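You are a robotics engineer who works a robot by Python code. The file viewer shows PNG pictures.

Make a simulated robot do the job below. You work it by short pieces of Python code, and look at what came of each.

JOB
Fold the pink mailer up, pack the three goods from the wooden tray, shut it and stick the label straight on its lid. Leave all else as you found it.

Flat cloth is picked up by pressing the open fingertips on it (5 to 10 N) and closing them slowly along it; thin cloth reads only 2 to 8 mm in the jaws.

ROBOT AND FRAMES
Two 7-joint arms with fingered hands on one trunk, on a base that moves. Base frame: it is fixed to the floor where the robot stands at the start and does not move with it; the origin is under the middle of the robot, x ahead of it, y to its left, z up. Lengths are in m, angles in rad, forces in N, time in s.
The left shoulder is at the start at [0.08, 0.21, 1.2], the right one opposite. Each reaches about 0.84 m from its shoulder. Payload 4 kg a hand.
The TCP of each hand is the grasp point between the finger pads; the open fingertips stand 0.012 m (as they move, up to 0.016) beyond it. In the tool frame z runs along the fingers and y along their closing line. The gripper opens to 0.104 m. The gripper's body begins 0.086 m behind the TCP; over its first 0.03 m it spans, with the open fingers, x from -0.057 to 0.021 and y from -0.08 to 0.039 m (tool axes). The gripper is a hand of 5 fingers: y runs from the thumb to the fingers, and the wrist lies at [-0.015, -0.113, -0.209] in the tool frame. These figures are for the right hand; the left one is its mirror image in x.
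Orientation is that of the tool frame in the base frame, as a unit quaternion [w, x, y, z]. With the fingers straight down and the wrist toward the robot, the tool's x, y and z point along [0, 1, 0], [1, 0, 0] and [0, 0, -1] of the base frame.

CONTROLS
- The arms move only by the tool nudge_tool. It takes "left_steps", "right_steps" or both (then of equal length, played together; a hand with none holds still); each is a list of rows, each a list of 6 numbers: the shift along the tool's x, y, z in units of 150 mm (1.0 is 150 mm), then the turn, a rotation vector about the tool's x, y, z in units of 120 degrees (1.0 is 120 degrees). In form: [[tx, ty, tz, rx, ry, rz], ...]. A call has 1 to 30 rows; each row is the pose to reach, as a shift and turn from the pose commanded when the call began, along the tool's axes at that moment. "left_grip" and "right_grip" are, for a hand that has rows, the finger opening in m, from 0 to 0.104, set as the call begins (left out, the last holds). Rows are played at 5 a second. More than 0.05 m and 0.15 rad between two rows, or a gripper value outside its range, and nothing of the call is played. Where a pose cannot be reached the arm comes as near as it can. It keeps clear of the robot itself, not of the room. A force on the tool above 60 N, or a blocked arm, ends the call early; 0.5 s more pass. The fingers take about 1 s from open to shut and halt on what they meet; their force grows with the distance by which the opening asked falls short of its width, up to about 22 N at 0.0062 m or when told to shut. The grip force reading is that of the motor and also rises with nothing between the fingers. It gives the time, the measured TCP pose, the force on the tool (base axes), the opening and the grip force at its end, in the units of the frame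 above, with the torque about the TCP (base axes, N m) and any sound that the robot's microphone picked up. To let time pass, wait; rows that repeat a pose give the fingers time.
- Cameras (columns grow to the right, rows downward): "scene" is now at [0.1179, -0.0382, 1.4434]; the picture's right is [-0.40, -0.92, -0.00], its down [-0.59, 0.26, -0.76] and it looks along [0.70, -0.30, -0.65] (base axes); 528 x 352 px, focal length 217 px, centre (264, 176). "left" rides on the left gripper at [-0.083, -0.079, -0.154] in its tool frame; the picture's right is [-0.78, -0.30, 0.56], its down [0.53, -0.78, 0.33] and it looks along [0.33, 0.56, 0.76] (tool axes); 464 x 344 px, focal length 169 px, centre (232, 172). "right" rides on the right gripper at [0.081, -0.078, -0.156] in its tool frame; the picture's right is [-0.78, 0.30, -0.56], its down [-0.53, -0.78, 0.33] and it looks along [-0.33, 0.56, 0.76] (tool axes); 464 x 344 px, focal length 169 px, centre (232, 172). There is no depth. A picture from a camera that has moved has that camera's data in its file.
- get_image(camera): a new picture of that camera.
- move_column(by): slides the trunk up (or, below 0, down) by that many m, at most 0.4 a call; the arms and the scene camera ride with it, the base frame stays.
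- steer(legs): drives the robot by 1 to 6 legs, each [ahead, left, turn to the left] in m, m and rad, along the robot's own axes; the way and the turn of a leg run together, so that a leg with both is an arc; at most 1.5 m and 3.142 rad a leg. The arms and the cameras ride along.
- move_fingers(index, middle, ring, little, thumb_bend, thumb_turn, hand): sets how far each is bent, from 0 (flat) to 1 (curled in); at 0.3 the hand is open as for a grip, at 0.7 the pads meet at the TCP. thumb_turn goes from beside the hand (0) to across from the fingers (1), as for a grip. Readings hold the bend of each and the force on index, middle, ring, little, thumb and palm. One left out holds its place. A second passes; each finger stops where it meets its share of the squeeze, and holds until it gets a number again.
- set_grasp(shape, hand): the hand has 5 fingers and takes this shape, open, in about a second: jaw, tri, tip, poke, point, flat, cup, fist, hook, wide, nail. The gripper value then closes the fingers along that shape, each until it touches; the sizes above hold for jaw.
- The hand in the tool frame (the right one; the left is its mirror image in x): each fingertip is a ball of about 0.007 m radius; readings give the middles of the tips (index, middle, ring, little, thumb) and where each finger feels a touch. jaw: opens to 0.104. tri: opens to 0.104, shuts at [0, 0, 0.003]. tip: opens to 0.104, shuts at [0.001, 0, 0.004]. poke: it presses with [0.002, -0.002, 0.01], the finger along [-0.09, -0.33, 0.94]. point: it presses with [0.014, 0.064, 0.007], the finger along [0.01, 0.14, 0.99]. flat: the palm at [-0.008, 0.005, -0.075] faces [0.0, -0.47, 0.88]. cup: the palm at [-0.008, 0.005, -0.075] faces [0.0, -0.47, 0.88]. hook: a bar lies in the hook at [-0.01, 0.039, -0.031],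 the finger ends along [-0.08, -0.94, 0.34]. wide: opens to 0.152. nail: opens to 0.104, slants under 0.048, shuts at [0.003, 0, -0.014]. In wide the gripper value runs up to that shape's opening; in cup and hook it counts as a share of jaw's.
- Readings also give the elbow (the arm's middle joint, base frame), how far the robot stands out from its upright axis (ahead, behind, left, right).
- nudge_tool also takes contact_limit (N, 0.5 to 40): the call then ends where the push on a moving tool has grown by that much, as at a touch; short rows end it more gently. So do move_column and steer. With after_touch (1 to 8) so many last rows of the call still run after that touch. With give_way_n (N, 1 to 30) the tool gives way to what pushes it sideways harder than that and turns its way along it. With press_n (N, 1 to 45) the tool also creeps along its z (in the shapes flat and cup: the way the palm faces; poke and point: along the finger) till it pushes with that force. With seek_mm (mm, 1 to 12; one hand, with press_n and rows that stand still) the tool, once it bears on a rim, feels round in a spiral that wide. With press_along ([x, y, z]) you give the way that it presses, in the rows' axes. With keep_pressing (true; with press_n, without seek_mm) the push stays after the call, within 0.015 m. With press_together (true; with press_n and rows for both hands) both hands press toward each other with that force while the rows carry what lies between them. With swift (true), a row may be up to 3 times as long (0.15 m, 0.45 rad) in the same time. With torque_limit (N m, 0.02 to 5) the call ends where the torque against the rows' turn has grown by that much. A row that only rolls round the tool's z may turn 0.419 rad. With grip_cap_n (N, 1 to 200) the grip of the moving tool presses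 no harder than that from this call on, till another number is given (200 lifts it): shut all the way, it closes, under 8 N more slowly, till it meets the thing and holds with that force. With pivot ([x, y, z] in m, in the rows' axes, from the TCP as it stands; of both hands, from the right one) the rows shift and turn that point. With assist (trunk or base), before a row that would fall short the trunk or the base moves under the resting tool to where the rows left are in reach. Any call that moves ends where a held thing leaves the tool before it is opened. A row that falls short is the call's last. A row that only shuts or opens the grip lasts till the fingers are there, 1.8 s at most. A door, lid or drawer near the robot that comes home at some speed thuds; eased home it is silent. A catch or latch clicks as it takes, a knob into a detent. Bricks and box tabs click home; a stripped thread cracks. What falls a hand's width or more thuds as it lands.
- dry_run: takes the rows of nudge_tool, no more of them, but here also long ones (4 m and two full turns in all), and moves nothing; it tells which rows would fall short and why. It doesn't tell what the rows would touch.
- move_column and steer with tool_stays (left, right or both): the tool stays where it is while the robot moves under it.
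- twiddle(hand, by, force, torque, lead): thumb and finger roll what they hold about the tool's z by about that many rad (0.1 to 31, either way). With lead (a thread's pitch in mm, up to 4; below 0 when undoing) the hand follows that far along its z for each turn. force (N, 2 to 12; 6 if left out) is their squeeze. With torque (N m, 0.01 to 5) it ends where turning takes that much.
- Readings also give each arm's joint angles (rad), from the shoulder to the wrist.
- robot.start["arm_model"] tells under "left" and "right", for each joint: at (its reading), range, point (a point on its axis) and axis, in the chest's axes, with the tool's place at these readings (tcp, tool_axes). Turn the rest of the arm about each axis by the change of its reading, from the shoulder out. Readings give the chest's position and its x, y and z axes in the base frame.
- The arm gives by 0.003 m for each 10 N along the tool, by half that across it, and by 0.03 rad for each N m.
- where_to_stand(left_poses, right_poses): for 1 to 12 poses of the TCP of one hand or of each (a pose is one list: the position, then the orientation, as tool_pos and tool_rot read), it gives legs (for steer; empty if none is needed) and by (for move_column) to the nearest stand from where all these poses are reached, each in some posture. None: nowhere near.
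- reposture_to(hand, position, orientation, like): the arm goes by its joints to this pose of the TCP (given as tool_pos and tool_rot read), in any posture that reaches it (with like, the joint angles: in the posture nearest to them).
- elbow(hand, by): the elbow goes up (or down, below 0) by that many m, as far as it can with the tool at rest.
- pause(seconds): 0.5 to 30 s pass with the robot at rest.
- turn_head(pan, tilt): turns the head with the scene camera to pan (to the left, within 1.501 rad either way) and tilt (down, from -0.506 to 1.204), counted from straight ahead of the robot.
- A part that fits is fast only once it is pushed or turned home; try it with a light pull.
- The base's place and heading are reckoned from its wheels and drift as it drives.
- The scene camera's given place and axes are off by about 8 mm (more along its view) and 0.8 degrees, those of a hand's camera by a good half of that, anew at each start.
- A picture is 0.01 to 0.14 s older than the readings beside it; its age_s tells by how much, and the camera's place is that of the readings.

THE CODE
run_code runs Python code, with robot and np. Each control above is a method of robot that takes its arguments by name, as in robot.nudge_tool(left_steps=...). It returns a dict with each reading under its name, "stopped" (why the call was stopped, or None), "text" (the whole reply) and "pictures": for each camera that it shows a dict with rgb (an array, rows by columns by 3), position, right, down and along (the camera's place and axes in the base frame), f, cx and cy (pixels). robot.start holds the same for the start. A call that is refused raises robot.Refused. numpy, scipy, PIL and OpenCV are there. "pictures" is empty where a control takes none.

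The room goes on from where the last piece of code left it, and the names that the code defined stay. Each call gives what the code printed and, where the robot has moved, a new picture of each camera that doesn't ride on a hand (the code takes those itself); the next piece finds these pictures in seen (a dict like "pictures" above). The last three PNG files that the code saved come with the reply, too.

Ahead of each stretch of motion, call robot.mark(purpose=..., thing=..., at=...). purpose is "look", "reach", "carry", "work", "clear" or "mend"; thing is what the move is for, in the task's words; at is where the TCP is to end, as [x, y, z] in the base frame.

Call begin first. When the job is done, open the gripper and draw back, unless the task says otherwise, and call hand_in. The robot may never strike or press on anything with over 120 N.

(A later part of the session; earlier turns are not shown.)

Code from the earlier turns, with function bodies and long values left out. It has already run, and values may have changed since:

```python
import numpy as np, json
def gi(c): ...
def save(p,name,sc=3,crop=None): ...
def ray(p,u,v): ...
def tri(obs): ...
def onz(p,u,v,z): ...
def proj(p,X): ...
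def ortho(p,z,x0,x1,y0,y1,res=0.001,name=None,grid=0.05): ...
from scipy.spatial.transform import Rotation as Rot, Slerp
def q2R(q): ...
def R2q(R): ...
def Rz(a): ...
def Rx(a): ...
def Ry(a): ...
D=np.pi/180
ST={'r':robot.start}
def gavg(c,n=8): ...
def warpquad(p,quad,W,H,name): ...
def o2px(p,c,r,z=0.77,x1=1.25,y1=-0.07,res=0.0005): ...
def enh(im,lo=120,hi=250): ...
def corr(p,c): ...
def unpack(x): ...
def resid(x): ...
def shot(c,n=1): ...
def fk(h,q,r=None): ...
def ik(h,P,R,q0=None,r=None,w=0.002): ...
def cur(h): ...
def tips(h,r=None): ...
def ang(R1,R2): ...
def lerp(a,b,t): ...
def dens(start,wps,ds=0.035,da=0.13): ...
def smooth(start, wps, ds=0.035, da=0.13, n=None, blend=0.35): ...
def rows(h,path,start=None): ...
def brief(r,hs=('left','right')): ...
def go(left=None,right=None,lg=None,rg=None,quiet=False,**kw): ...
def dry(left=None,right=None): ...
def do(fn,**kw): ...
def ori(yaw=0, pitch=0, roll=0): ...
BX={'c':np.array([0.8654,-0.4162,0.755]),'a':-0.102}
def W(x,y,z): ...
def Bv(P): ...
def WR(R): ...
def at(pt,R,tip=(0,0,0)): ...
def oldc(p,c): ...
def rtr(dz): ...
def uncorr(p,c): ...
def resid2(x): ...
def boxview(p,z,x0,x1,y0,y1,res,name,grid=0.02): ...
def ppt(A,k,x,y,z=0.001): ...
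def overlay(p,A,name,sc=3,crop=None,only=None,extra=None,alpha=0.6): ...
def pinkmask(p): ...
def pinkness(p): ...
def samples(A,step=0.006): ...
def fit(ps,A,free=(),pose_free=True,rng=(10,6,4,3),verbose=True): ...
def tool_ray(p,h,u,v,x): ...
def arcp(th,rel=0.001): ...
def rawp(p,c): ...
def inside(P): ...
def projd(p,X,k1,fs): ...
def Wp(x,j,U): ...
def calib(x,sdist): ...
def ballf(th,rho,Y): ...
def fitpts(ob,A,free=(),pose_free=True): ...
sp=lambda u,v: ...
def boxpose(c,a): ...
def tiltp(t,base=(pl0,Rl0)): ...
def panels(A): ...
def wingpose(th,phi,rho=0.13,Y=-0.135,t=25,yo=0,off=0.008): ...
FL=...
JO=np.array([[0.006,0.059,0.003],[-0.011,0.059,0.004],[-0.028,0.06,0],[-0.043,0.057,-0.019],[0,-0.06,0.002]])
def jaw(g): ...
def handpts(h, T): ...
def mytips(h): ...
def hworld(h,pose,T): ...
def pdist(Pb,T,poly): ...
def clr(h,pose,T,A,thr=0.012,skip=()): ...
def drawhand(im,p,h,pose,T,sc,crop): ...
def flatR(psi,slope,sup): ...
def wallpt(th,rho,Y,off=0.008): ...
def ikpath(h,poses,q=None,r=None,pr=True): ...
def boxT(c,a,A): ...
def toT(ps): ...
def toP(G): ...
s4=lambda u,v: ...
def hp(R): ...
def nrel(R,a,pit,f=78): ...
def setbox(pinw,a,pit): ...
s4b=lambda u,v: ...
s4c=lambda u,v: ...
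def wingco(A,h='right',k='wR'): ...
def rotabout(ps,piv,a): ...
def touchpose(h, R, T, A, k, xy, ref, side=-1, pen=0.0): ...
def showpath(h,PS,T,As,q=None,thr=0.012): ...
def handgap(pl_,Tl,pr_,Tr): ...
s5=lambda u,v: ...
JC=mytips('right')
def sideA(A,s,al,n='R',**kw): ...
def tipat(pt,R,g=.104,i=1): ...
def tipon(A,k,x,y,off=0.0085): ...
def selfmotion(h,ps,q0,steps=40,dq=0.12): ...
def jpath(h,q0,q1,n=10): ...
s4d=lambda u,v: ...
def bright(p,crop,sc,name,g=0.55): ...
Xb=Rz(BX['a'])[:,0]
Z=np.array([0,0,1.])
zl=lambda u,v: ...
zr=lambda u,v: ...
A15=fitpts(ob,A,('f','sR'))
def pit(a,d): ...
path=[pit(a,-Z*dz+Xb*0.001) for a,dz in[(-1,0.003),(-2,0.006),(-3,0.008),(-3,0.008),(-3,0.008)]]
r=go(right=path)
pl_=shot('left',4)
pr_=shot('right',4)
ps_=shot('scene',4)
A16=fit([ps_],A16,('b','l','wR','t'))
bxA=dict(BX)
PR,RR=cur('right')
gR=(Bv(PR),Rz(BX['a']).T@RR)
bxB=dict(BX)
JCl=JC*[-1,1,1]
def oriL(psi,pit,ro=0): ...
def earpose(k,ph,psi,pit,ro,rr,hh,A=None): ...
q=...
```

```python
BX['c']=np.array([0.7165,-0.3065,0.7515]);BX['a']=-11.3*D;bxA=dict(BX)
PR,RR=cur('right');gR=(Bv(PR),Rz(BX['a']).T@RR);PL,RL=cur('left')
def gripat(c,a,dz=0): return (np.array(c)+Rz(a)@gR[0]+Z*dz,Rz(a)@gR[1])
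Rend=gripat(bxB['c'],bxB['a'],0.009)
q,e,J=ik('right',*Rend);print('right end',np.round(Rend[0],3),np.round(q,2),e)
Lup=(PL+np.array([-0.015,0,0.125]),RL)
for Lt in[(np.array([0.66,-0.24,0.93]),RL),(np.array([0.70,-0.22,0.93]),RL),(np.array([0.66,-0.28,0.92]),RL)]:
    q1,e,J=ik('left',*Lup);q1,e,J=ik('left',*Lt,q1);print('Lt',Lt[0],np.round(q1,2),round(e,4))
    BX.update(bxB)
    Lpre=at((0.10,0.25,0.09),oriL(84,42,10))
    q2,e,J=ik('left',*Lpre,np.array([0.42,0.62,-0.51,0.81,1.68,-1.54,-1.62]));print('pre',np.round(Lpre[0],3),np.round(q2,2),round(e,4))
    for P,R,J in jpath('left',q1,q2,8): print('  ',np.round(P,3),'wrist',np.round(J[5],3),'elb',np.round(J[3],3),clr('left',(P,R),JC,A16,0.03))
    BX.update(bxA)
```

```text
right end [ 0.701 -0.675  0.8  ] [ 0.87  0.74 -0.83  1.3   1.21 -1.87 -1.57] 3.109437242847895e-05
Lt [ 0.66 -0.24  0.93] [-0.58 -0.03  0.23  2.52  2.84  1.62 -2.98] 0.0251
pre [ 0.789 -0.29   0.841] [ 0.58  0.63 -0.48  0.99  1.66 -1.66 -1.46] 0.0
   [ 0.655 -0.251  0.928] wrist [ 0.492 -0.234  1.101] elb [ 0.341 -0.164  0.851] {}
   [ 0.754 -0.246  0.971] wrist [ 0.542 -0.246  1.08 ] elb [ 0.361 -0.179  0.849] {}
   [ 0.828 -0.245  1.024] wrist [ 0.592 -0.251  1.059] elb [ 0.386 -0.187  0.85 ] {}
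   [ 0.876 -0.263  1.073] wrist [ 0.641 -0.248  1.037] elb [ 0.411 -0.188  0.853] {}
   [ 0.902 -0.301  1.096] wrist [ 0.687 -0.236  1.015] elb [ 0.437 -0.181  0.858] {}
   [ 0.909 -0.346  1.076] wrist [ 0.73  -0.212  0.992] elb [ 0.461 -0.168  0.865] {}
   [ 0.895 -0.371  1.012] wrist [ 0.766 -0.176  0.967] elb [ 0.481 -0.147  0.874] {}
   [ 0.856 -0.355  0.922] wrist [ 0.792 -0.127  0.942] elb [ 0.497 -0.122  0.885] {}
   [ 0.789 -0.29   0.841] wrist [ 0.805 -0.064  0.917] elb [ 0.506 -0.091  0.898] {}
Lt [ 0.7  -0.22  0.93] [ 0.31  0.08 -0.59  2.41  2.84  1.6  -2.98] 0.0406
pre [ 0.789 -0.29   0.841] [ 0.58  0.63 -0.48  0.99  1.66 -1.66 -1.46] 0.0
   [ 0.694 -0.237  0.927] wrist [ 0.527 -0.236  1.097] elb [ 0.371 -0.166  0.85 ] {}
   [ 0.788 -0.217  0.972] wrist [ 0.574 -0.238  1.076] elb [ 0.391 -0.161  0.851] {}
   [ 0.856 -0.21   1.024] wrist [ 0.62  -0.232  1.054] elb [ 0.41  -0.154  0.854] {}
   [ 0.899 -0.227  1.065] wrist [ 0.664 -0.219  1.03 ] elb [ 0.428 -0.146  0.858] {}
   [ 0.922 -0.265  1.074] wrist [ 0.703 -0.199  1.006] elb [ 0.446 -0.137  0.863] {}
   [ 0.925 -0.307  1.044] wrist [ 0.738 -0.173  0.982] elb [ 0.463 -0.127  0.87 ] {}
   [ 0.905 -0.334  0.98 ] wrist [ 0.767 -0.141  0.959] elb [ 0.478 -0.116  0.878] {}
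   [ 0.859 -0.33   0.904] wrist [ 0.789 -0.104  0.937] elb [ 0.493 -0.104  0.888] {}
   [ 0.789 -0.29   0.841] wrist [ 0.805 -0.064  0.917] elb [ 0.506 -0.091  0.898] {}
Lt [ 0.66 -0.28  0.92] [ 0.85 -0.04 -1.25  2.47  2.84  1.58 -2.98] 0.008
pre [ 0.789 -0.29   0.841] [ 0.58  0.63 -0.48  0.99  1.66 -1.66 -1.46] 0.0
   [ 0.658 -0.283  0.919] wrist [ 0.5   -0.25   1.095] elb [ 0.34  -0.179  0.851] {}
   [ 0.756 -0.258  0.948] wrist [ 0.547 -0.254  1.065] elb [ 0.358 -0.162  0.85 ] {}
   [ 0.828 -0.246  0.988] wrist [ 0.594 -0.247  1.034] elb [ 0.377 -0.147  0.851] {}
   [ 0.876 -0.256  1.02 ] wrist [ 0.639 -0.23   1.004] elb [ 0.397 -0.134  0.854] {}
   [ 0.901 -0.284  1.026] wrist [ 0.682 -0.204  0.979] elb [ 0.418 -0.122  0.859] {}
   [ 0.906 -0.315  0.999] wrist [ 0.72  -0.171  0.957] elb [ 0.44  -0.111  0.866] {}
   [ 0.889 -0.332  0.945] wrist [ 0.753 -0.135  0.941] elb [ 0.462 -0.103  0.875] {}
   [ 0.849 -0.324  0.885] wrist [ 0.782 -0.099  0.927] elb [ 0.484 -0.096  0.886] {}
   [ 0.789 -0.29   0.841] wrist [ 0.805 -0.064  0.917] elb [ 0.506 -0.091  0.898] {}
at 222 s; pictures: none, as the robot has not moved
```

```python
TL=mytips('left');print(np.round(Rot.from_matrix(ori(-9,0).T@RL).as_rotvec()/D,1))
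def Lpath(dp,dy,end):
    w1=(PL+np.array([0,0,0.03]),RL)
    w2=(PL+np.array([0.003,0.01,0.10]),Rz(dy*0.5*D)@RL@Rx(-dp*0.4*D))
    w3=(np.array(end),Rz(dy*D)@RL@Rx(-dp*D))
    return smooth((PL,RL),[w1,w2,w3],ds=0.035)
for dp,dy,end in[(25,0,(0.68,-0.25,0.92)),(30,10,(0.69,-0.24,0.92)),(35,15,(0.70,-0.22,0.92))]:
    pa=Lpath(dp,dy,end);print(dp,dy,len(pa));showpath('left',pa,TL,[A16]*len(pa),thr=0.02);dry(pa,None)
```

```text
[-13.3   0.1   0.6]
25 0 6
[-0.054  0.016  0.027] [-1.48 -0.65  0.7   2.15  2.82  1.05 -2.14] 0.0 {'f': ('l0', 16), 'desk': ('t8', 4)}
[-0.054  0.019  0.056] [-1.46 -0.67  0.7   2.23  2.8   1.07 -2.14] 0.0 {}
[-0.054  0.024  0.085] [-1.43 -0.7   0.68  2.3   2.74  1.06 -2.12] 0.0 {'f': ('t8', 19)}
[-0.052  0.03   0.113] [-1.39 -0.75  0.66  2.35  2.67  1.02 -2.09] 0.0 {'f': ('t8', 15)}
[-0.049  0.039  0.141] [-1.33 -0.8   0.64  2.4   2.57  0.95 -2.03] 0.0 {}
[-0.047  0.048  0.169] [-1.27 -0.84  0.62  2.43  2.47  0.87 -1.96] 0.0 {}
DRY every row is in reach
left fingertips at the last pose, as now bent (base frame): [[0.735, -0.264, 0.944], [0.739, -0.247, 0.944], [0.738, -0.231, 0.947], [0.728, -0.213, 0.96], [0.64, -0.242, 0.875]]
30 10 6
[-0.054  0.016  0.029] [-1.47 -0.64  0.69  2.15  2.8   1.06 -2.13] 0.0 {'f': ('l0', 17), 'desk': ('t8', 5)}
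[-0.054  0.02   0.06 ] [-1.44 -0.65  0.66  2.23  2.72  1.1  -2.1 ] 0.0 {}
[-0.053  0.025  0.09 ] [-1.41 -0.66  0.61  2.29  2.59  1.13 -2.04] 0.0 {'f': ('t8', 16)}
[-0.049  0.035  0.118] [-1.38 -0.69  0.57  2.33  2.45  1.12 -1.97] 0.0 {'f': ('t8', 11)}
[-0.044  0.048  0.143] [-1.35 -0.72  0.54  2.36  2.31  1.11 -1.89] 0.0 {}
[-0.039  0.06   0.169] [-1.33 -0.74  0.52  2.37  2.18  1.09 -1.8 ] 0.0 {}
DRY every row is in reach
left fingertips at the last pose, as now bent (base frame): [[0.743, -0.245, 0.948], [0.744, -0.228, 0.948], [0.741, -0.212, 0.951], [0.727, -0.197, 0.963], [0.653, -0.24, 0.871]]
35 15 7
[-0.054  0.016  0.027] [-1.47 -0.64  0.68  2.15  2.8   1.06 -2.13] 0.0 {'f': ('l0', 15), 'desk': ('t8', 3)}
[-0.054  0.019  0.054] [-1.44 -0.64  0.64  2.21  2.69  1.1  -2.08] 0.0 {}
[-0.053  0.023  0.081] [-1.41 -0.64  0.58  2.27  2.54  1.15 -2.  ] 0.0 {'f': ('t8', 17)}
[-0.051  0.033  0.106] [-1.39 -0.66  0.53  2.3   2.4   1.16 -1.93] 0.0 {'f': ('t8', 10)}
[-0.045  0.049  0.127] [-1.37 -0.69  0.51  2.31  2.27  1.16 -1.84] 0.0 {'f': ('t8', 7)}
[-0.039  0.065  0.148] [-1.35 -0.72  0.5   2.31  2.14  1.14 -1.75] 0.0 {}
[-0.033  0.082  0.169] [-1.33 -0.75  0.5   2.3   2.02  1.14 -1.67] 0.0 {}
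DRY every row is in reach
left fingertips at the last pose, as now bent (base frame): [[0.75, -0.222, 0.952], [0.75, -0.205, 0.952], [0.745, -0.189, 0.954], [0.728, -0.175, 0.965], [0.666, -0.223, 0.867]]
at 222 s; pictures: scene
```

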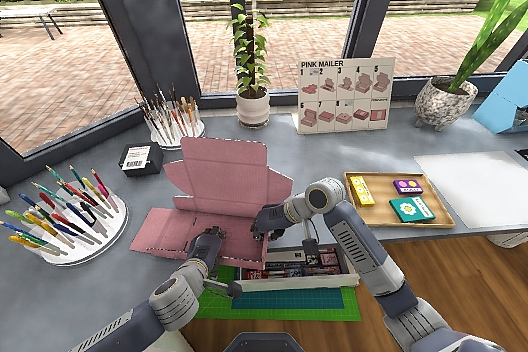

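```python
pa=smooth((PL,RL),[(PL+np.array([0,0,0.035]),RL),(PL+np.array([0.0,0.008,0.115]),RL@Rx(-10*D)),(np.array([0.668,-0.25,0.935]),RL@Rx(-25*D))],ds=0.035)
robot.mark(purpose='clear',thing='pink mailer',at=[0.668,-0.25,0.925])
r=go(left=pa,right=[(PR,RR)]*(len(pa)-2)+[(PR+Z*0.004,RR),(PR+Z*0.008,RR)])
print(np.round(Bv(tips('right')),4))
if not r['stopped']:
    PR,RR=cur('right');gR=(Bv(PR),Rz(BX['a']).T@RR)
    ts=(1-np.cos(np.linspace(0,np.pi,12)[1:]))/2
    path=[gripat(bxA['c']*(1-t)+bxB['c']*t,bxA['a']*(1-t)+bxB['a']*t) for t in ts]
    print('Fz',r['right_ft_force'])
    if r['right_ft_force'][2]<7:
        robot.mark(purpose='carry',thing='pink mailer',at=[float(v) for v in path[-1][0]])
        r=go(left=[cur('left')],lg=0.004,right=path)
        BX.update(bxB)
        ps_=shot('scene',4);overlay(ps_,A16,'a.png',4,(160,90,460,330))
```

```text
t 224.4 stopped: None
  left pos [0.6748, -0.2478, 0.925] F [-0.8, 0.0, -0.5] T [-0.01, 0.04, -0.02] gap 0.1018 ff [0.0, 0.0, 0.0, 0.0, 0.0, 0.1] q [-1.26, -0.833, 0.639, 2.484, 2.569, 0.916, -2.056]
  right pos [0.6828, -0.4308, 0.7913] F [-1.8, 0.6, 5.5] T [0.11, -0.06, 0.12] gap 0.0139 ff [9.3, 4.9, 1.8, 1.0, 16.9, 0.1] q [0.504, 0.496, -0.984, 1.672, 0.909, -1.496, -0.805]
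  > right_touch: [[0.0051, 0.0152, 0.0028], [-0.0102, 0.0138, 0.003], [-0.0269, 0.0148, -0.0001], [-0.0423, 0.0136, -0.012], [0.0014, 0.0056, 0.0009]]
  > left joints allow a turn about the tool's z of: [0.349, -1.571]
  > right joints allow a turn about the tool's z of: [2.094, -2.793]
[[-0.015  -0.11    0.0361]
 [ 0.0012 -0.1097  0.0364]
 [ 0.0189 -0.1096  0.0394]
 [ 0.0328 -0.1088  0.0522]
 [-0.011  -0.1285  0.0385]]
Fz [-1.8, 0.6, 5.5]
t 227.0 stopped: None
  left pos [0.6766, -0.249, 0.9245] F [-0.3, 1.0, 0.4] T [0.01, -0.01, -0.03] gap 0.0283 ff [0.0, 0.1, 0.1, 0.1, 0.1, 0.0] q [-1.258, -0.831, 0.635, 2.48, 2.564, 0.915, -2.053]
  right pos [0.6998, -0.6779, 0.791] F [-0.9, 0.7, 1.7] T [0.08, 0.03, 0.01] gap 0.0135 ff [10.9, 5.0, 1.1, 0.0, 16.1, 0.0] q [0.888, 0.721, -0.845, 1.316, 1.185, -1.864, -1.569]
  > right_touch: [[0.007, 0.0161, 0.0025], [-0.0094, 0.0139, 0.0033], [-0.0269, 0.013, -0.0004], -, [0.0007, 0.0054, 0.0003]]
  > left joints allow a turn about the tool's z of: [0.349, -1.571]
  > right joints allow a turn about the tool's z of: [3.142, -1.92]
at 228 s; pictures: scene, a.png
```

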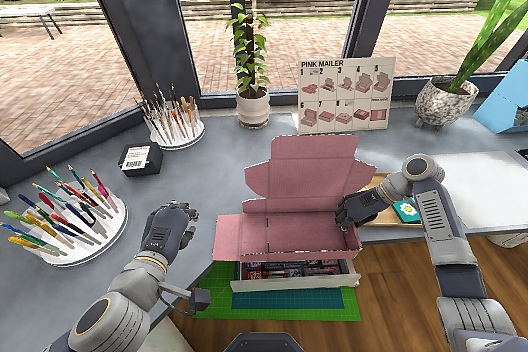

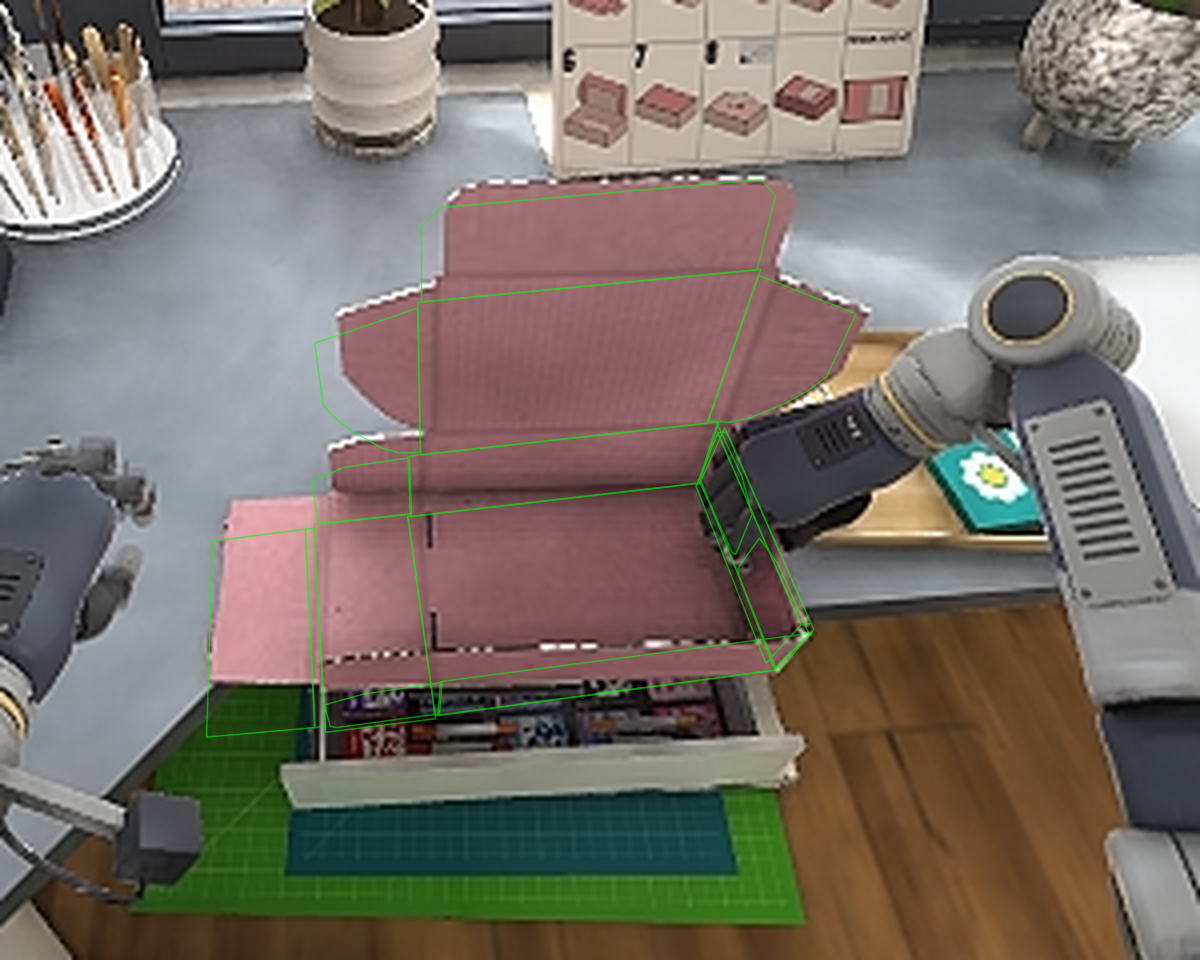

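```python
s4e=lambda u,v:np.array([160+u/4,90+v/4])
ob=[(ps_,'iL',(-0.0745,0.281),s4e(208,682)),(ps_,'iL',(0.0745,0.281),s4e(231,502)),(ps_,'f',(-0.079,-0.122),s4e(778,672)),(ps_,'f',(-0.155,-0.122),s4e(808,635)),(ps_,'base',(0.042,0.118),s4e(430,531)),(ps_,'l',(0.311,0.1125),s4e(441,276)),(ps_,'l',(0.311,-0.1125),s4e(778,270))]
A16=fitpts(ob,A16,('b',))
A16=fit([ps_],A16,('b','l','wR','t','f'),rng=(4,3))
overlay(ps_,A16,'a.png',4,(160,90,460,330));print(np.round(Bv(tips('right')),4))
pl_=shot('left',3);overlay(pl_,A16,'b.png',2.5)
print(np.round(mytips('left'),4))
```

```text
fitpts [ 0.7122 -0.5508  0.7515] -2.31 {'b': 83.3} [ 0.3  0.4  0.1 -0.4 -1.4  0.   0.4 -0.   0.2  0.3 -0.7  0.2  1.1 -0.7]
fit [ 0.7092 -0.5488  0.7515] -2.77 {'b': 83.0, 'l': 3.1, 'wR': 3.2, 't': -10.5, 'f': 90.3} n [340] med 0.46
[[-0.0108 -0.1104  0.0358]
 [ 0.0056 -0.1096  0.0365]
 [ 0.0231 -0.1089  0.0403]
 [ 0.0369 -0.1075  0.051 ]
 [-0.0053 -0.1287  0.039 ]]
[[ 0.006   0.015   0.0038]
 [-0.0108  0.021   0.004 ]
 [-0.0274  0.018   0.0005]
 [-0.0428  0.0421 -0.0123]
 [-0.0003 -0.0238  0.0028]]
at 228 s; pictures: a.png, b.png
```

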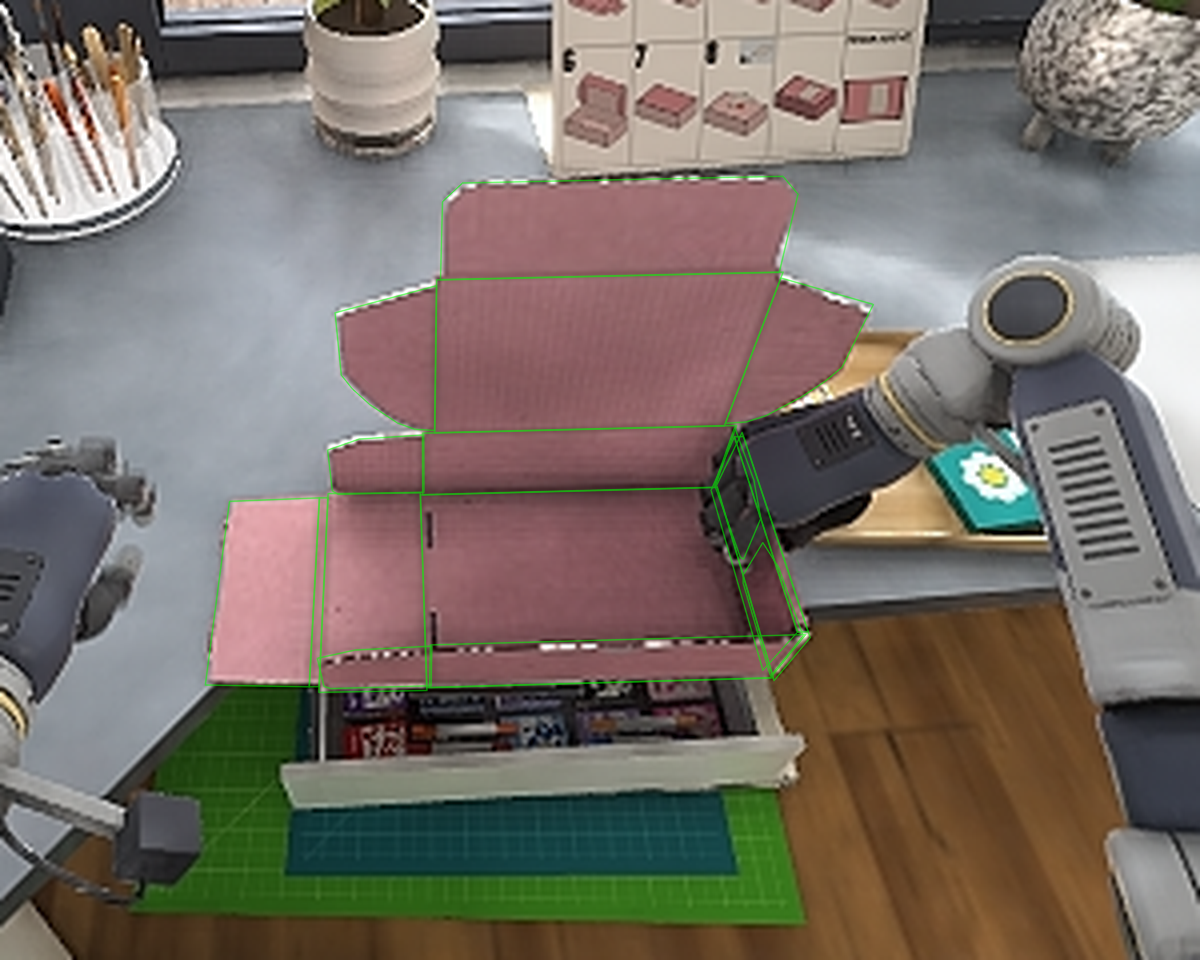

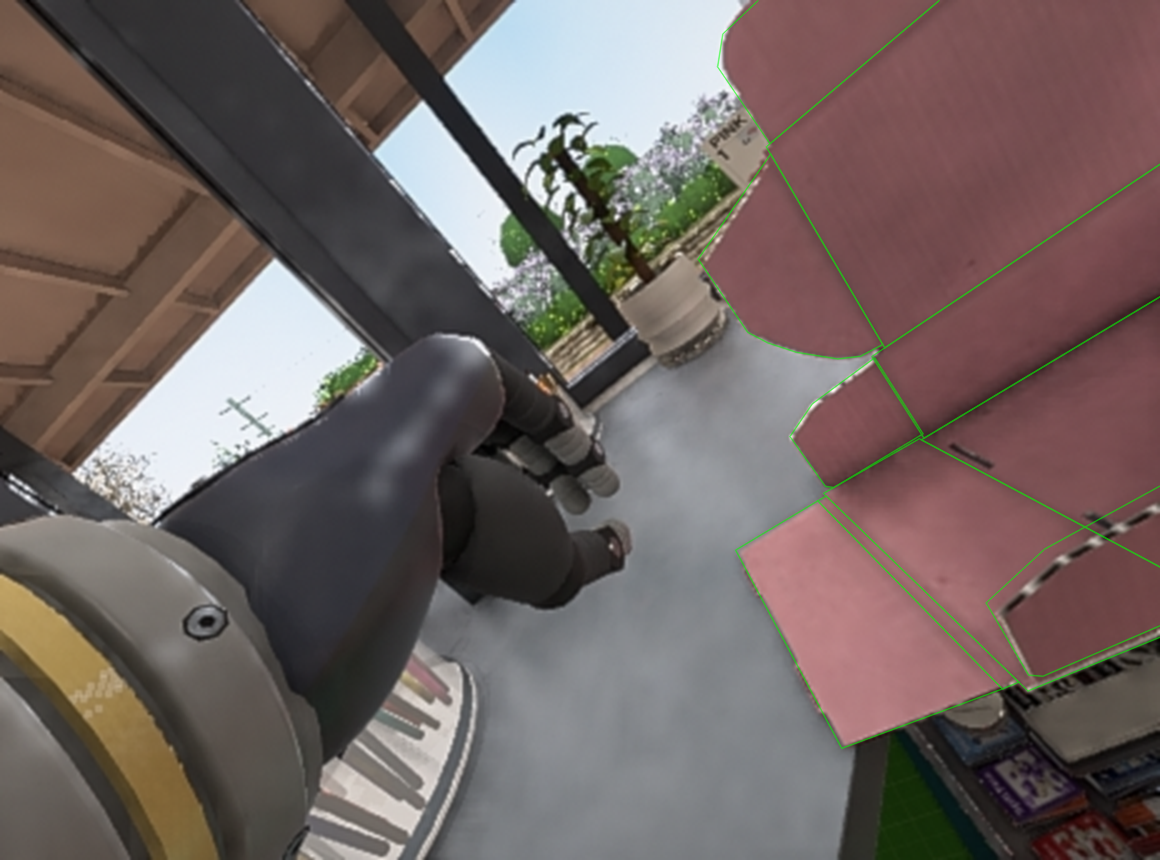

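```python
PR,RR=cur('right')
path=[(PR+np.array([-0.002,0,0.001])*t,Rz(11*t*D)@RR) for t in(0.25,0.5,0.75,1)]
robot.mark(purpose='carry',thing='pink mailer',at=[float(v) for v in path[-1][0]])
r=go(left=[cur('left')],lg=0.0,right=path)
piv=tips('right')[4];a=7*D;BX['c']=piv*[1,1,0]+Rz(a)@(BX['c']-piv*[1,1,0]);BX['a']+=a
ps_=shot('scene',4);pl_=shot('left',3);A16=fit([ps_,pl_],A16,('b','f'),rng=(12,8,4,3))
overlay(ps_,A16,'a.png',4,(160,90,460,330));overlay(pl_,A16,'b.png',2.5);print(np.round(Bv(tips('right')),4));print(np.round(mytips('left'),4))
```

```text
t 229.7 stopped: None
  left pos [0.675, -0.2479, 0.9244] F [-0.7, -0.4, -0.6] T [0.02, -0.02, -0.02] gap 0.0 ff [0.0, 0.0, 0.0, 0.0, 0.1, 0.0] q [-1.257, -0.834, 0.632, 2.484, 2.56, 0.916, -2.053]
  right pos [0.6984, -0.6759, 0.7938] F [0.3, 0.0, -0.1] T [0.04, 0.0, -0.05] gap 0.0128 ff [11.2, 4.1, 0.8, 0.0, 16.1, 0.1] q [0.897, 0.843, -1.021, 1.241, 1.337, -1.855, -1.689]
  > right_touch: [[0.0057, 0.015, 0.003], [-0.0098, 0.013, 0.0031], [-0.0273, 0.0101, -0.0013], -, [0.0001, 0.0065, 0.001]]
  > left joints allow a turn about the tool's z of: [0.349, -1.571]
  > right joints allow a turn about the tool's z of: [3.142, -1.745]
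fit [ 0.6943 -0.5482  0.7515] 3.63 {'b': 83.5, 'f': 89.1} n [305, 111] med 0.45
[[-0.0127 -0.1095  0.0399]
 [ 0.0029 -0.1077  0.0387]
 [ 0.0205 -0.1071  0.0428]
 [ 0.0342 -0.1026  0.0536]
 [-0.0051 -0.1266  0.0423]]
[[ 0.0083  0.0013  0.0042]
 [-0.0119  0.0015  0.0022]
 [-0.0264  0.0033  0.0001]
 [-0.043   0.0407 -0.0122]
 [-0.0008  0.0013  0.    ]]
at 230 s; pictures: scene, a.png, b.png
```

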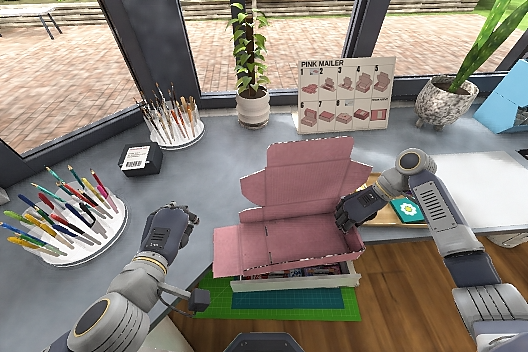

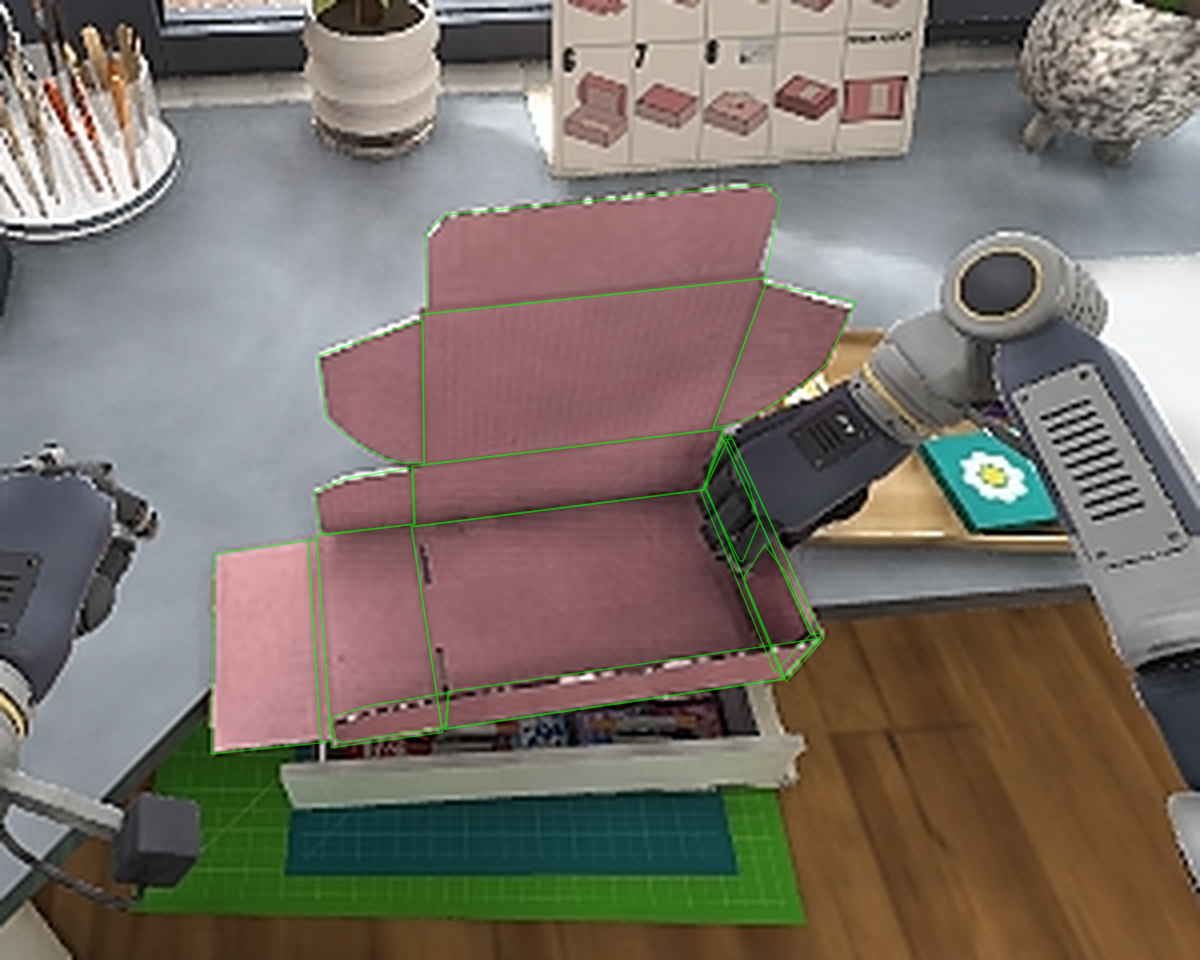

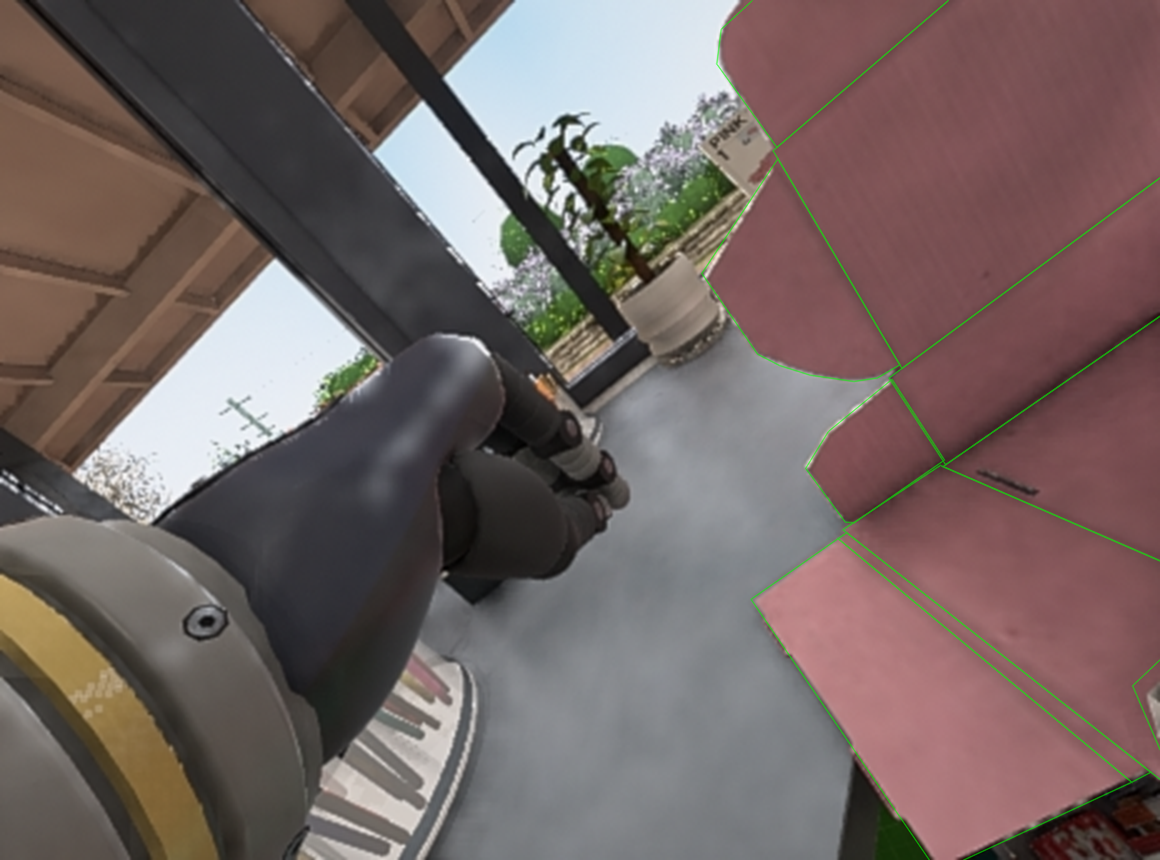

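```python
PR,RR=cur('right');TR=mytips('right')
Rp=ori(90,-8,3)
tgt=at((0.016,-0.028,0.0085),Rp,JO[1]);pre=at((0.014,-0.034,0.03),Rp,JO[1])
print(np.round(Bv(tgt[0]),3),clr('right',tgt,JO,A16,0.025),np.round(Bv(tgt[0]+JO@tgt[1].T),3))
path=[(PR,RR),lerp((PR,RR),pre,0.1),lerp((PR,RR),pre,0.35),lerp((PR,RR),pre,0.7),pre,lerp(pre,tgt,0.6),tgt,(tgt[0]-Z*0.006,tgt[1]),(tgt[0]-Z*0.011,tgt[1])]
q=None
for ps in path:
    q,e,J=ik('right',*ps,q)
print(np.round(q,2),e)
robot.mark(purpose='reach',thing='floor of the pink mailer',at=[float(v) for v in tgt[0]])
r=go(left=[cur('left')],lg=0.004,right=path,rg=0.104)
print(np.round(Bv(tips('right')),4));print(np.round(mytips('left'),4))
ps_=shot('scene',4);pl_=shot('left',3);A16=fit([ps_,pl_],A16,('b','f'),rng=(8,4,3))
overlay(ps_,A16,'a.png',4,(160,90,460,330))
```

```text
[ 0.005 -0.086  0.021] {'base': ('m8', -1), 'b': ('l2', 23), 'l': ('l0', 21), 'efR': ('t8', 18), 'ebR': ('t8', 17), 'sR': ('t4', 9), 'pR': ('t4', 9), 'iR': ('t4', 16), 'wR': ('wrist', 22), 'desk': ('m8', 2)} [[-0.001 -0.028  0.01 ]
 [ 0.016 -0.028  0.008]
 [ 0.033 -0.027  0.011]
 [ 0.049 -0.027  0.03 ]
 [ 0.005 -0.145  0.028]]
[ 0.84  0.76 -1.08  1.33  1.17 -1.7  -1.42] 3.742445747162557e-07
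t 237.6 stopped: None
  left pos [0.6751, -0.2483, 0.9246] F [-0.5, -0.7, 0.4] T [-0.01, -0.01, -0.02] gap 0.0026 ff [0.1, 0.1, 0.1, 0.0, 0.0, 0.1] q [-1.265, -0.827, 0.644, 2.477, 2.571, 0.916, -2.058]
  right pos [0.7044, -0.6358, 0.7699] F [-2.3, -7.5, 24.9] T [1.53, -0.16, 0.09] gap 0.1037 ff [0.0, 22.3, 0.0, 0.0, 5.9, 0.0] q [0.853, 0.75, -1.051, 1.344, 1.192, -1.719, -1.436]
  > right_touch: [-, [-0.0128, 0.0619, 0.0109], -, -, [0.0043, -0.0327, -0.0522]]
  > left joints allow a turn about the tool's z of: [0.349, -5.76]
  > right joints allow a turn about the tool's z of: [2.967, -2.094]
[[-0.0018 -0.0301  0.01  ]
 [ 0.014  -0.0299  0.0086]
 [ 0.0318 -0.0279  0.0108]
 [ 0.048  -0.0292  0.0303]
 [ 0.005  -0.1481  0.0234]]
[[ 0.0063  0.0085  0.0041]
 [-0.0109  0.0087  0.0042]
 [-0.0272  0.0095 -0.0001]
 [-0.0431  0.012  -0.013 ]
 [ 0.0001 -0.0107  0.0029]]
fit [ 0.6944 -0.5412  0.7515] 3.29 {'b': 83.5, 'f': 88.8} n [312, 111] med 0.46
at 238 s; pictures: scene, a.png
```

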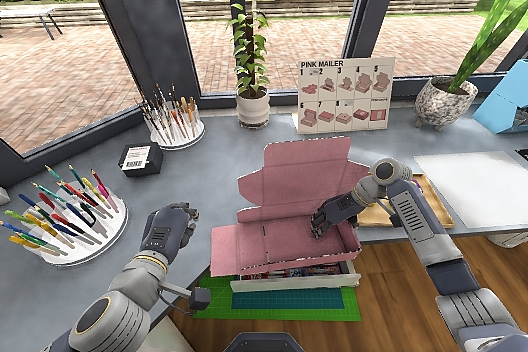

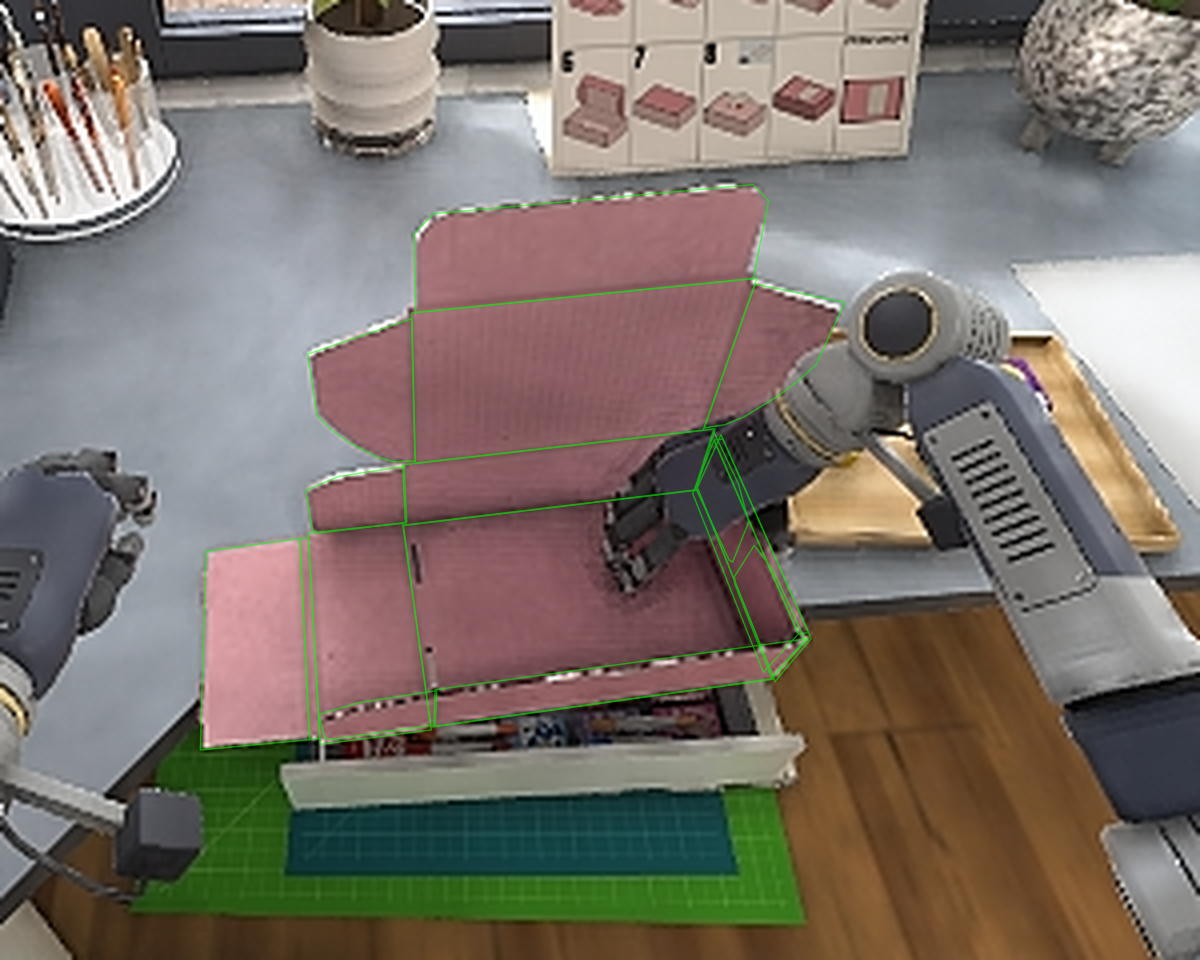

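```python
recB=[(0,86,42,10,0.058,0.036),(30,85,42,8,0.055,0.036),(60,82,43,4,0.052,0.034),(90,76,44,0,0.05,0.032),(115,70,44,0,0.05,0.03),(135,66,43,0,0.052,0.029),(149,62,43,0,0.054,0.029)]
recF=[(0,68,42,-10,0.052,0.044),(30,74,42,-8,0.050,0.042),(60,84,43,-4,0.048,0.038),(90,93,44,0,0.048,0.034),(115,99,44,0,0.050,0.031),(135,103,43,0,0.052,0.03),(149,106,43,0,0.054,0.03)]
EB=[earpose('ebL',*row) for row in recB];EF=[earpose('efL',*row,A=dict(A16,ebL=87)) for row in recF]
Lpre=at((0.125,0.245,0.075),oriL(84,42,10))
q1=np.array(ST['r']['left_joint angles']);q2,e,J=ik('left',*Lpre,np.array([0.42,0.62,-0.51,0.81,1.68,-1.54,-1.62]));print('pre',np.round(Lpre[0],3),np.round(q2,2),round(e,4))
for P,R,J in jpath('left',q1,q2,10): print('  ',np.round(P,3),'wrist',np.round(J[5],3),'elb',np.round(J[3],3),clr('left',(P,R),JC,A16,0.04),np.round(hworld('left',(P,R),JC)[0].max(0),2))
q=q2
for ps,A,n in EB+EF:
    q,e,J=ik('left',*ps,q);print(np.round(Bv(ps[0]),3),n,np.round(q,2),round(e,4),clr('left',ps,JC,A,0.012),handgap(ps,JC,cur('right'),JO))
```

```text
pre [ 0.805 -0.289  0.826] [ 0.55  0.68 -0.48  0.85  1.68 -1.64 -1.54] 0.0
   [ 0.674 -0.249  0.926] wrist [ 0.464 -0.199  1.029] elb [0.304 0.045 0.96 ] {} [ 0.69 -0.2   1.03]
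   [ 0.696 -0.276  0.9  ] wrist [ 0.484 -0.208  0.987] elb [0.278 0.003 0.928] {} [ 0.71 -0.21  0.99]
   [ 0.717 -0.313  0.886] wrist [ 0.505 -0.223  0.949] elb [ 0.269 -0.044  0.901] {} [ 0.74 -0.22  0.96]
   [ 0.739 -0.355  0.883] wrist [ 0.532 -0.241  0.918] elb [ 0.275 -0.091  0.879] {'wL': ('m7', 16)} [ 0.76 -0.24  0.95]
   [ 0.761 -0.397  0.89 ] wrist [ 0.567 -0.257  0.895] elb [ 0.296 -0.132  0.863] {'l': ('i8', 16), 'wL': ('r5', -9)} [ 0.78 -0.26  0.94]
   [ 0.78  -0.433  0.902] wrist [ 0.61  -0.267  0.881] elb [ 0.33  -0.162  0.854] {'l': ('i7', -8), 't': ('i4', 31), 'wL': ('m3', -10)} [ 0.81 -0.27  0.95]
   [ 0.797 -0.456  0.909] wrist [ 0.659 -0.264  0.875] elb [ 0.372 -0.178  0.851] {'l': ('i3', -8), 't': ('i3', 19), 'wL': ('palm', -15)} [ 0.83 -0.26  0.96]
   [ 0.809 -0.459  0.904] wrist [ 0.71  -0.244  0.875] elb [ 0.417 -0.179  0.855] {'l': ('t5', -7), 't': ('i2', 23), 'wL': ('palm', -21)} [ 0.85 -0.24  0.95]
   [ 0.818 -0.435  0.885] wrist [ 0.758 -0.204  0.88 ] elb [ 0.461 -0.163  0.866] {'b': ('t5', 40), 'l': ('i3', 14), 'ebL': ('t4', 38), 'wL': ('t2', -6)} [ 0.86 -0.2   0.94]
   [ 0.818 -0.379  0.855] wrist [ 0.797 -0.144  0.889] elb [ 0.497 -0.132  0.884] {'ebL': ('t6', 37), 'wL': ('i1', 21)} [ 0.86 -0.14  0.91]
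   [ 0.805 -0.289  0.826] wrist [ 0.82  -0.064  0.902] elb [ 0.521 -0.09   0.908] {} [ 0.86 -0.06  0.91]
[0.098 0.189 0.033] i6 [ 0.45  0.59 -0.51  0.86  1.67 -1.54 -1.61] 0.0 {'ebL': ('i6', 0)} ('i7', 'r6', 204)
[0.065 0.19  0.036] i6 [ 0.54  0.42 -0.51  1.1   1.59 -1.53 -1.55] 0.0 {'ebL': ('i6', 0)} ('m6', 'r5', 198)
[0.036 0.172 0.036] i6 [ 0.59  0.22 -0.5   1.33  1.51 -1.45 -1.54] 0.0 {'ebL': ('i6', 0)} ('i7', 'm5', 176)
[0.02  0.141 0.035] m6 [ 0.58  0.02 -0.51  1.51  1.43 -1.26 -1.56] 0.0 {'ebL': ('m6', 0)} ('i7', 'm5', 143)
[0.019 0.116 0.033] m6 [ 0.55 -0.06 -0.55  1.57  1.39 -1.08 -1.55] 0.0 {'ebL': ('m6', 0)} ('i7', 'm5', 118)
[0.022 0.098 0.032] r7 [ 0.52 -0.09 -0.6   1.59  1.34 -0.93 -1.5 ] 0.0 {'ebL': ('r7', 0)} ('i7', 'm5', 100)
[0.027 0.086 0.032] r7 [ 0.5  -0.11 -0.64  1.6   1.31 -0.8  -1.48] 0.0 {'b': ('l8', 11), 'ebL': ('r7', 0)} ('i7', 'm5', 89)
[-0.124  0.176  0.04 ] l8 [ 0.38 -0.74 -0.1   2.    1.43 -1.16 -1.96] 0.0 {'efL': ('l8', 0)} ('m7', 'i6', 217)
[-0.085  0.179  0.039] l8 [ 0.34 -0.48 -0.08  1.9   1.38 -1.29 -1.77] 0.0 {'efL': ('l8', 0)} ('m6', 'm5', 202)
[-0.058  0.166  0.036] r7 [ 0.3  -0.19 -0.1   1.7   1.38 -1.47 -1.66] 0.0 {'efL': ('r7', 0)} ('m6', 'm5', 178)
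[-0.042  0.144  0.033] m6 [ 0.24  0.03 -0.15  1.49  1.42 -1.57 -1.62] 0.0 {'efL': ('m6', 0), 'ebL': ('l8', 10)} ('r7', 'm5', 149)
[-0.038  0.123  0.03 ] i7 [ 0.19  0.13 -0.2   1.38  1.44 -1.58 -1.63] 0.0 {'base': ('t8', 12), 'efL': ('i7', 0), 'ebL': ('l6', 0), 'sL': ('t7', 11)} ('r7', 'm5', 125)
[-0.039  0.108  0.029] i6 [ 0.15  0.19 -0.23  1.33  1.44 -1.58 -1.63] 0.0 {'base': ('t8', 11), 'efL': ('i6', 0), 'ebL': ('l2', 8), 'sL': ('t7', 10)} ('r7', 'm5', 109)
[-0.042  0.097  0.029] i6 [ 0.12  0.23 -0.25  1.29  1.45 -1.59 -1.64] 0.0 {'base': ('t8', 10), 'efL': ('i6', 0), 'ebL': ('l0', 6), 'sL': ('t7', 12)} ('r7', 'm5', 98)
at 238 s; pictures: none, as the robot has not moved
```

```python
def penclr(C,Rr):
    d=np.hypot(C[:,0]-0.785,C[:,1]-0.14)-0.14-Rr;dz=C[:,2]-0.96-Rr;return np.maximum(d,dz).min()
PN=panels(A16)
def pathclr(h,q1,q2,T,n=12):
    m=1;L=0;prev=None;dev=0;pa=jpath(h,q1,q2,n);a,b=pa[0][0],pa[-1][0]
    for P,R,J in pa:
        C,Rr,N=hworld(h,(P,R),T);C=np.r_[C,[J[3]+(J[5]-J[3])*s for s in(0,.25,.5,.75)]];Rr=np.r_[Rr,[0.05]*4];Pb=Bv(C)
        m=min(m,min((pdist(Pb,*PN[k])-Rr).min() for k in('wL','l','t','ebL','efL','f','b')),penclr(C,Rr),(C[:-4,2]-Rr[:-4]-0.751).min())
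        if prev is not None: L+=np.linalg.norm(P-prev)
        prev=P;dev=max(dev,np.linalg.norm(np.cross(P-a,(b-a)/np.linalg.norm(b-a))))
    return m,L,dev
res=[]
for x in(0.70,0.75,0.80):
  for y in(-0.24,-0.18,-0.12,-0.06):
    for z in(0.86,0.92):
      for hd in(-30,-45,-60):
        for pit_ in(25,42):
          for q0 in([0.5,0.3,-0.5,1.5,1.6,-1.3,-1.5],[-0.2,0.1,0.2,1.8,1.6,-1.0,-1.5]):
            ps=(np.array([x,y,z]),ori(hd,pit_));q2,e,J=ik('left',*ps,np.array(q0))
            if e>0.002: continue
            m,L,dev=pathclr('left',q1,q2,JC,8)
            if m>0.035: res.append((L+np.linalg.norm(ps[0]-Lpre[0])+0.1*ang(ps[1],Lpre[1]),m,dev,x,y,z,hd,pit_,np.round(q2,2)))
res.sort(key=lambda r:r[0])
for r_ in res[:12]: print(np.round(r_[:3],3),r_[3:])
```

```text
[0.373 0.074 0.065] (0.75, -0.24, 0.86, -30, 42, array([ 0.72, -0.23, -0.27,  1.98,  1.14, -0.98, -1.2 ]))
[0.384 0.049 0.091] (0.75, -0.24, 0.86, -45, 42, array([ 0.75, -0.04, -0.24,  1.83,  1.28, -1.28, -1.27]))
[0.384 0.054 0.091] (0.8, -0.24, 0.86, -45, 42, array([ 0.08,  0.13,  0.39,  1.68,  1.23, -1.26, -1.26]))
[0.387 0.052 0.077] (0.8, -0.24, 0.86, -30, 42, array([ 0.68, -0.05, -0.33,  1.84,  1.1 , -0.89, -1.1 ]))
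[0.389 0.041 0.104] (0.75, -0.24, 0.86, -60, 42, array([ 0.19,  0.17,  0.4 ,  1.64,  1.31, -1.61, -1.35]))
[0.391 0.092 0.045] (0.7, -0.24, 0.86, -30, 42, array([ 0.73, -0.41, -0.17,  2.1 ,  1.21, -1.07, -1.33]))
[0.394 0.064 0.095] (0.75, -0.24, 0.86, -45, 42, array([ 0.04, -0.04,  0.46,  1.83,  1.3 , -1.26, -1.26]))
[0.394 0.08  0.08 ] (0.75, -0.24, 0.86, -30, 42, array([-0.01, -0.24,  0.33,  1.98,  1.2 , -0.83, -1.12]))
[0.397 0.067 0.084] (0.8, -0.24, 0.86, -30, 42, array([-0.04, -0.05,  0.35,  1.84,  1.11, -0.86, -1.08]))
[0.406 0.079 0.065] (0.7, -0.24, 0.86, -45, 42, array([ 0.76, -0.2 , -0.13,  1.96,  1.31, -1.39, -1.33]))
[0.409 0.092 0.057] (0.7, -0.24, 0.86, -30, 42, array([ 0.03, -0.44,  0.31,  2.1 ,  1.32, -0.8 , -1.22]))
[0.423 0.052 0.092] (0.7, -0.24, 0.86, -60, 42, array([ 0.81,  0.01, -0.2 ,  1.79,  1.39, -1.63, -1.35]))
at 238 s; pictures: none, as the robot has not moved
```

```python
ps=(np.array([0.75,-0.235,0.865]),ori(-33,42));q2,e,J=ik('left',*ps,np.array([0.6,-0.2,-0.27,1.98,1.14,-0.98,-1.2]));print(np.round(q2,2),pathclr('left',q1,q2,JC))
robot.mark(purpose='reach',thing='left back ear of the pink mailer',at=[float(v) for v in EB[0][0][0]])
r=do('reposture_to',hand='left',position=[float(v) for v in ps[0]],orientation=[float(v) for v in R2q(ps[1])],like=[float(v) for v in q2])
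print(np.round(mytips('left'),4))
ps_=shot('scene',4);pl_=shot('left',3);A16=fit([ps_,pl_],A16,('b','f'),rng=(6,4,3))
overlay(ps_,A16,'a.png',4,(130,90,430,330));overlay(pl_,A16,'b.png',2.5)
```

```text
[ 0.66 -0.18 -0.19  1.96  1.18 -1.06 -1.2 ] (np.float64(0.07187293908892539), np.float64(0.2040823717299332), np.float64(0.07432901141292489))
t 242.3 stopped: None
  left pos [0.7507, -0.2352, 0.8648] F [1.0, 0.5, -0.2] T [-0.03, -0.04, -0.02] gap 0.0032 ff [0.1, 0.0, 0.0, 0.0, 0.0, 0.0] q [0.621, -0.176, -0.147, 1.967, 1.185, -1.063, -1.196]
  right pos [0.7039, -0.6361, 0.7703] F [-2.1, -7.8, 25.9] T [1.46, -0.21, 0.14] gap 0.1038 ff [0.1, 24.3, 0.0, 0.0, 2.1, 0.0] q [0.855, 0.749, -1.049, 1.346, 1.197, -1.721, -1.438]
  > right_touch: [-, [-0.0143, 0.0625, 0.011], -, -, [0.0048, -0.0313, -0.0518]]
[[ 0.0063  0.0085  0.0041]
 [-0.0109  0.0087  0.0042]
 [-0.0272  0.0095 -0.0001]
 [-0.0431  0.012  -0.013 ]
 [ 0.0001 -0.0107  0.0029]]
fit [ 0.6921 -0.5397  0.7515] 2.81 {'b': 83.0, 'f': 91.0} n [311, 112] med 0.54
at 242 s; pictures: scene, a.png, b.png
```

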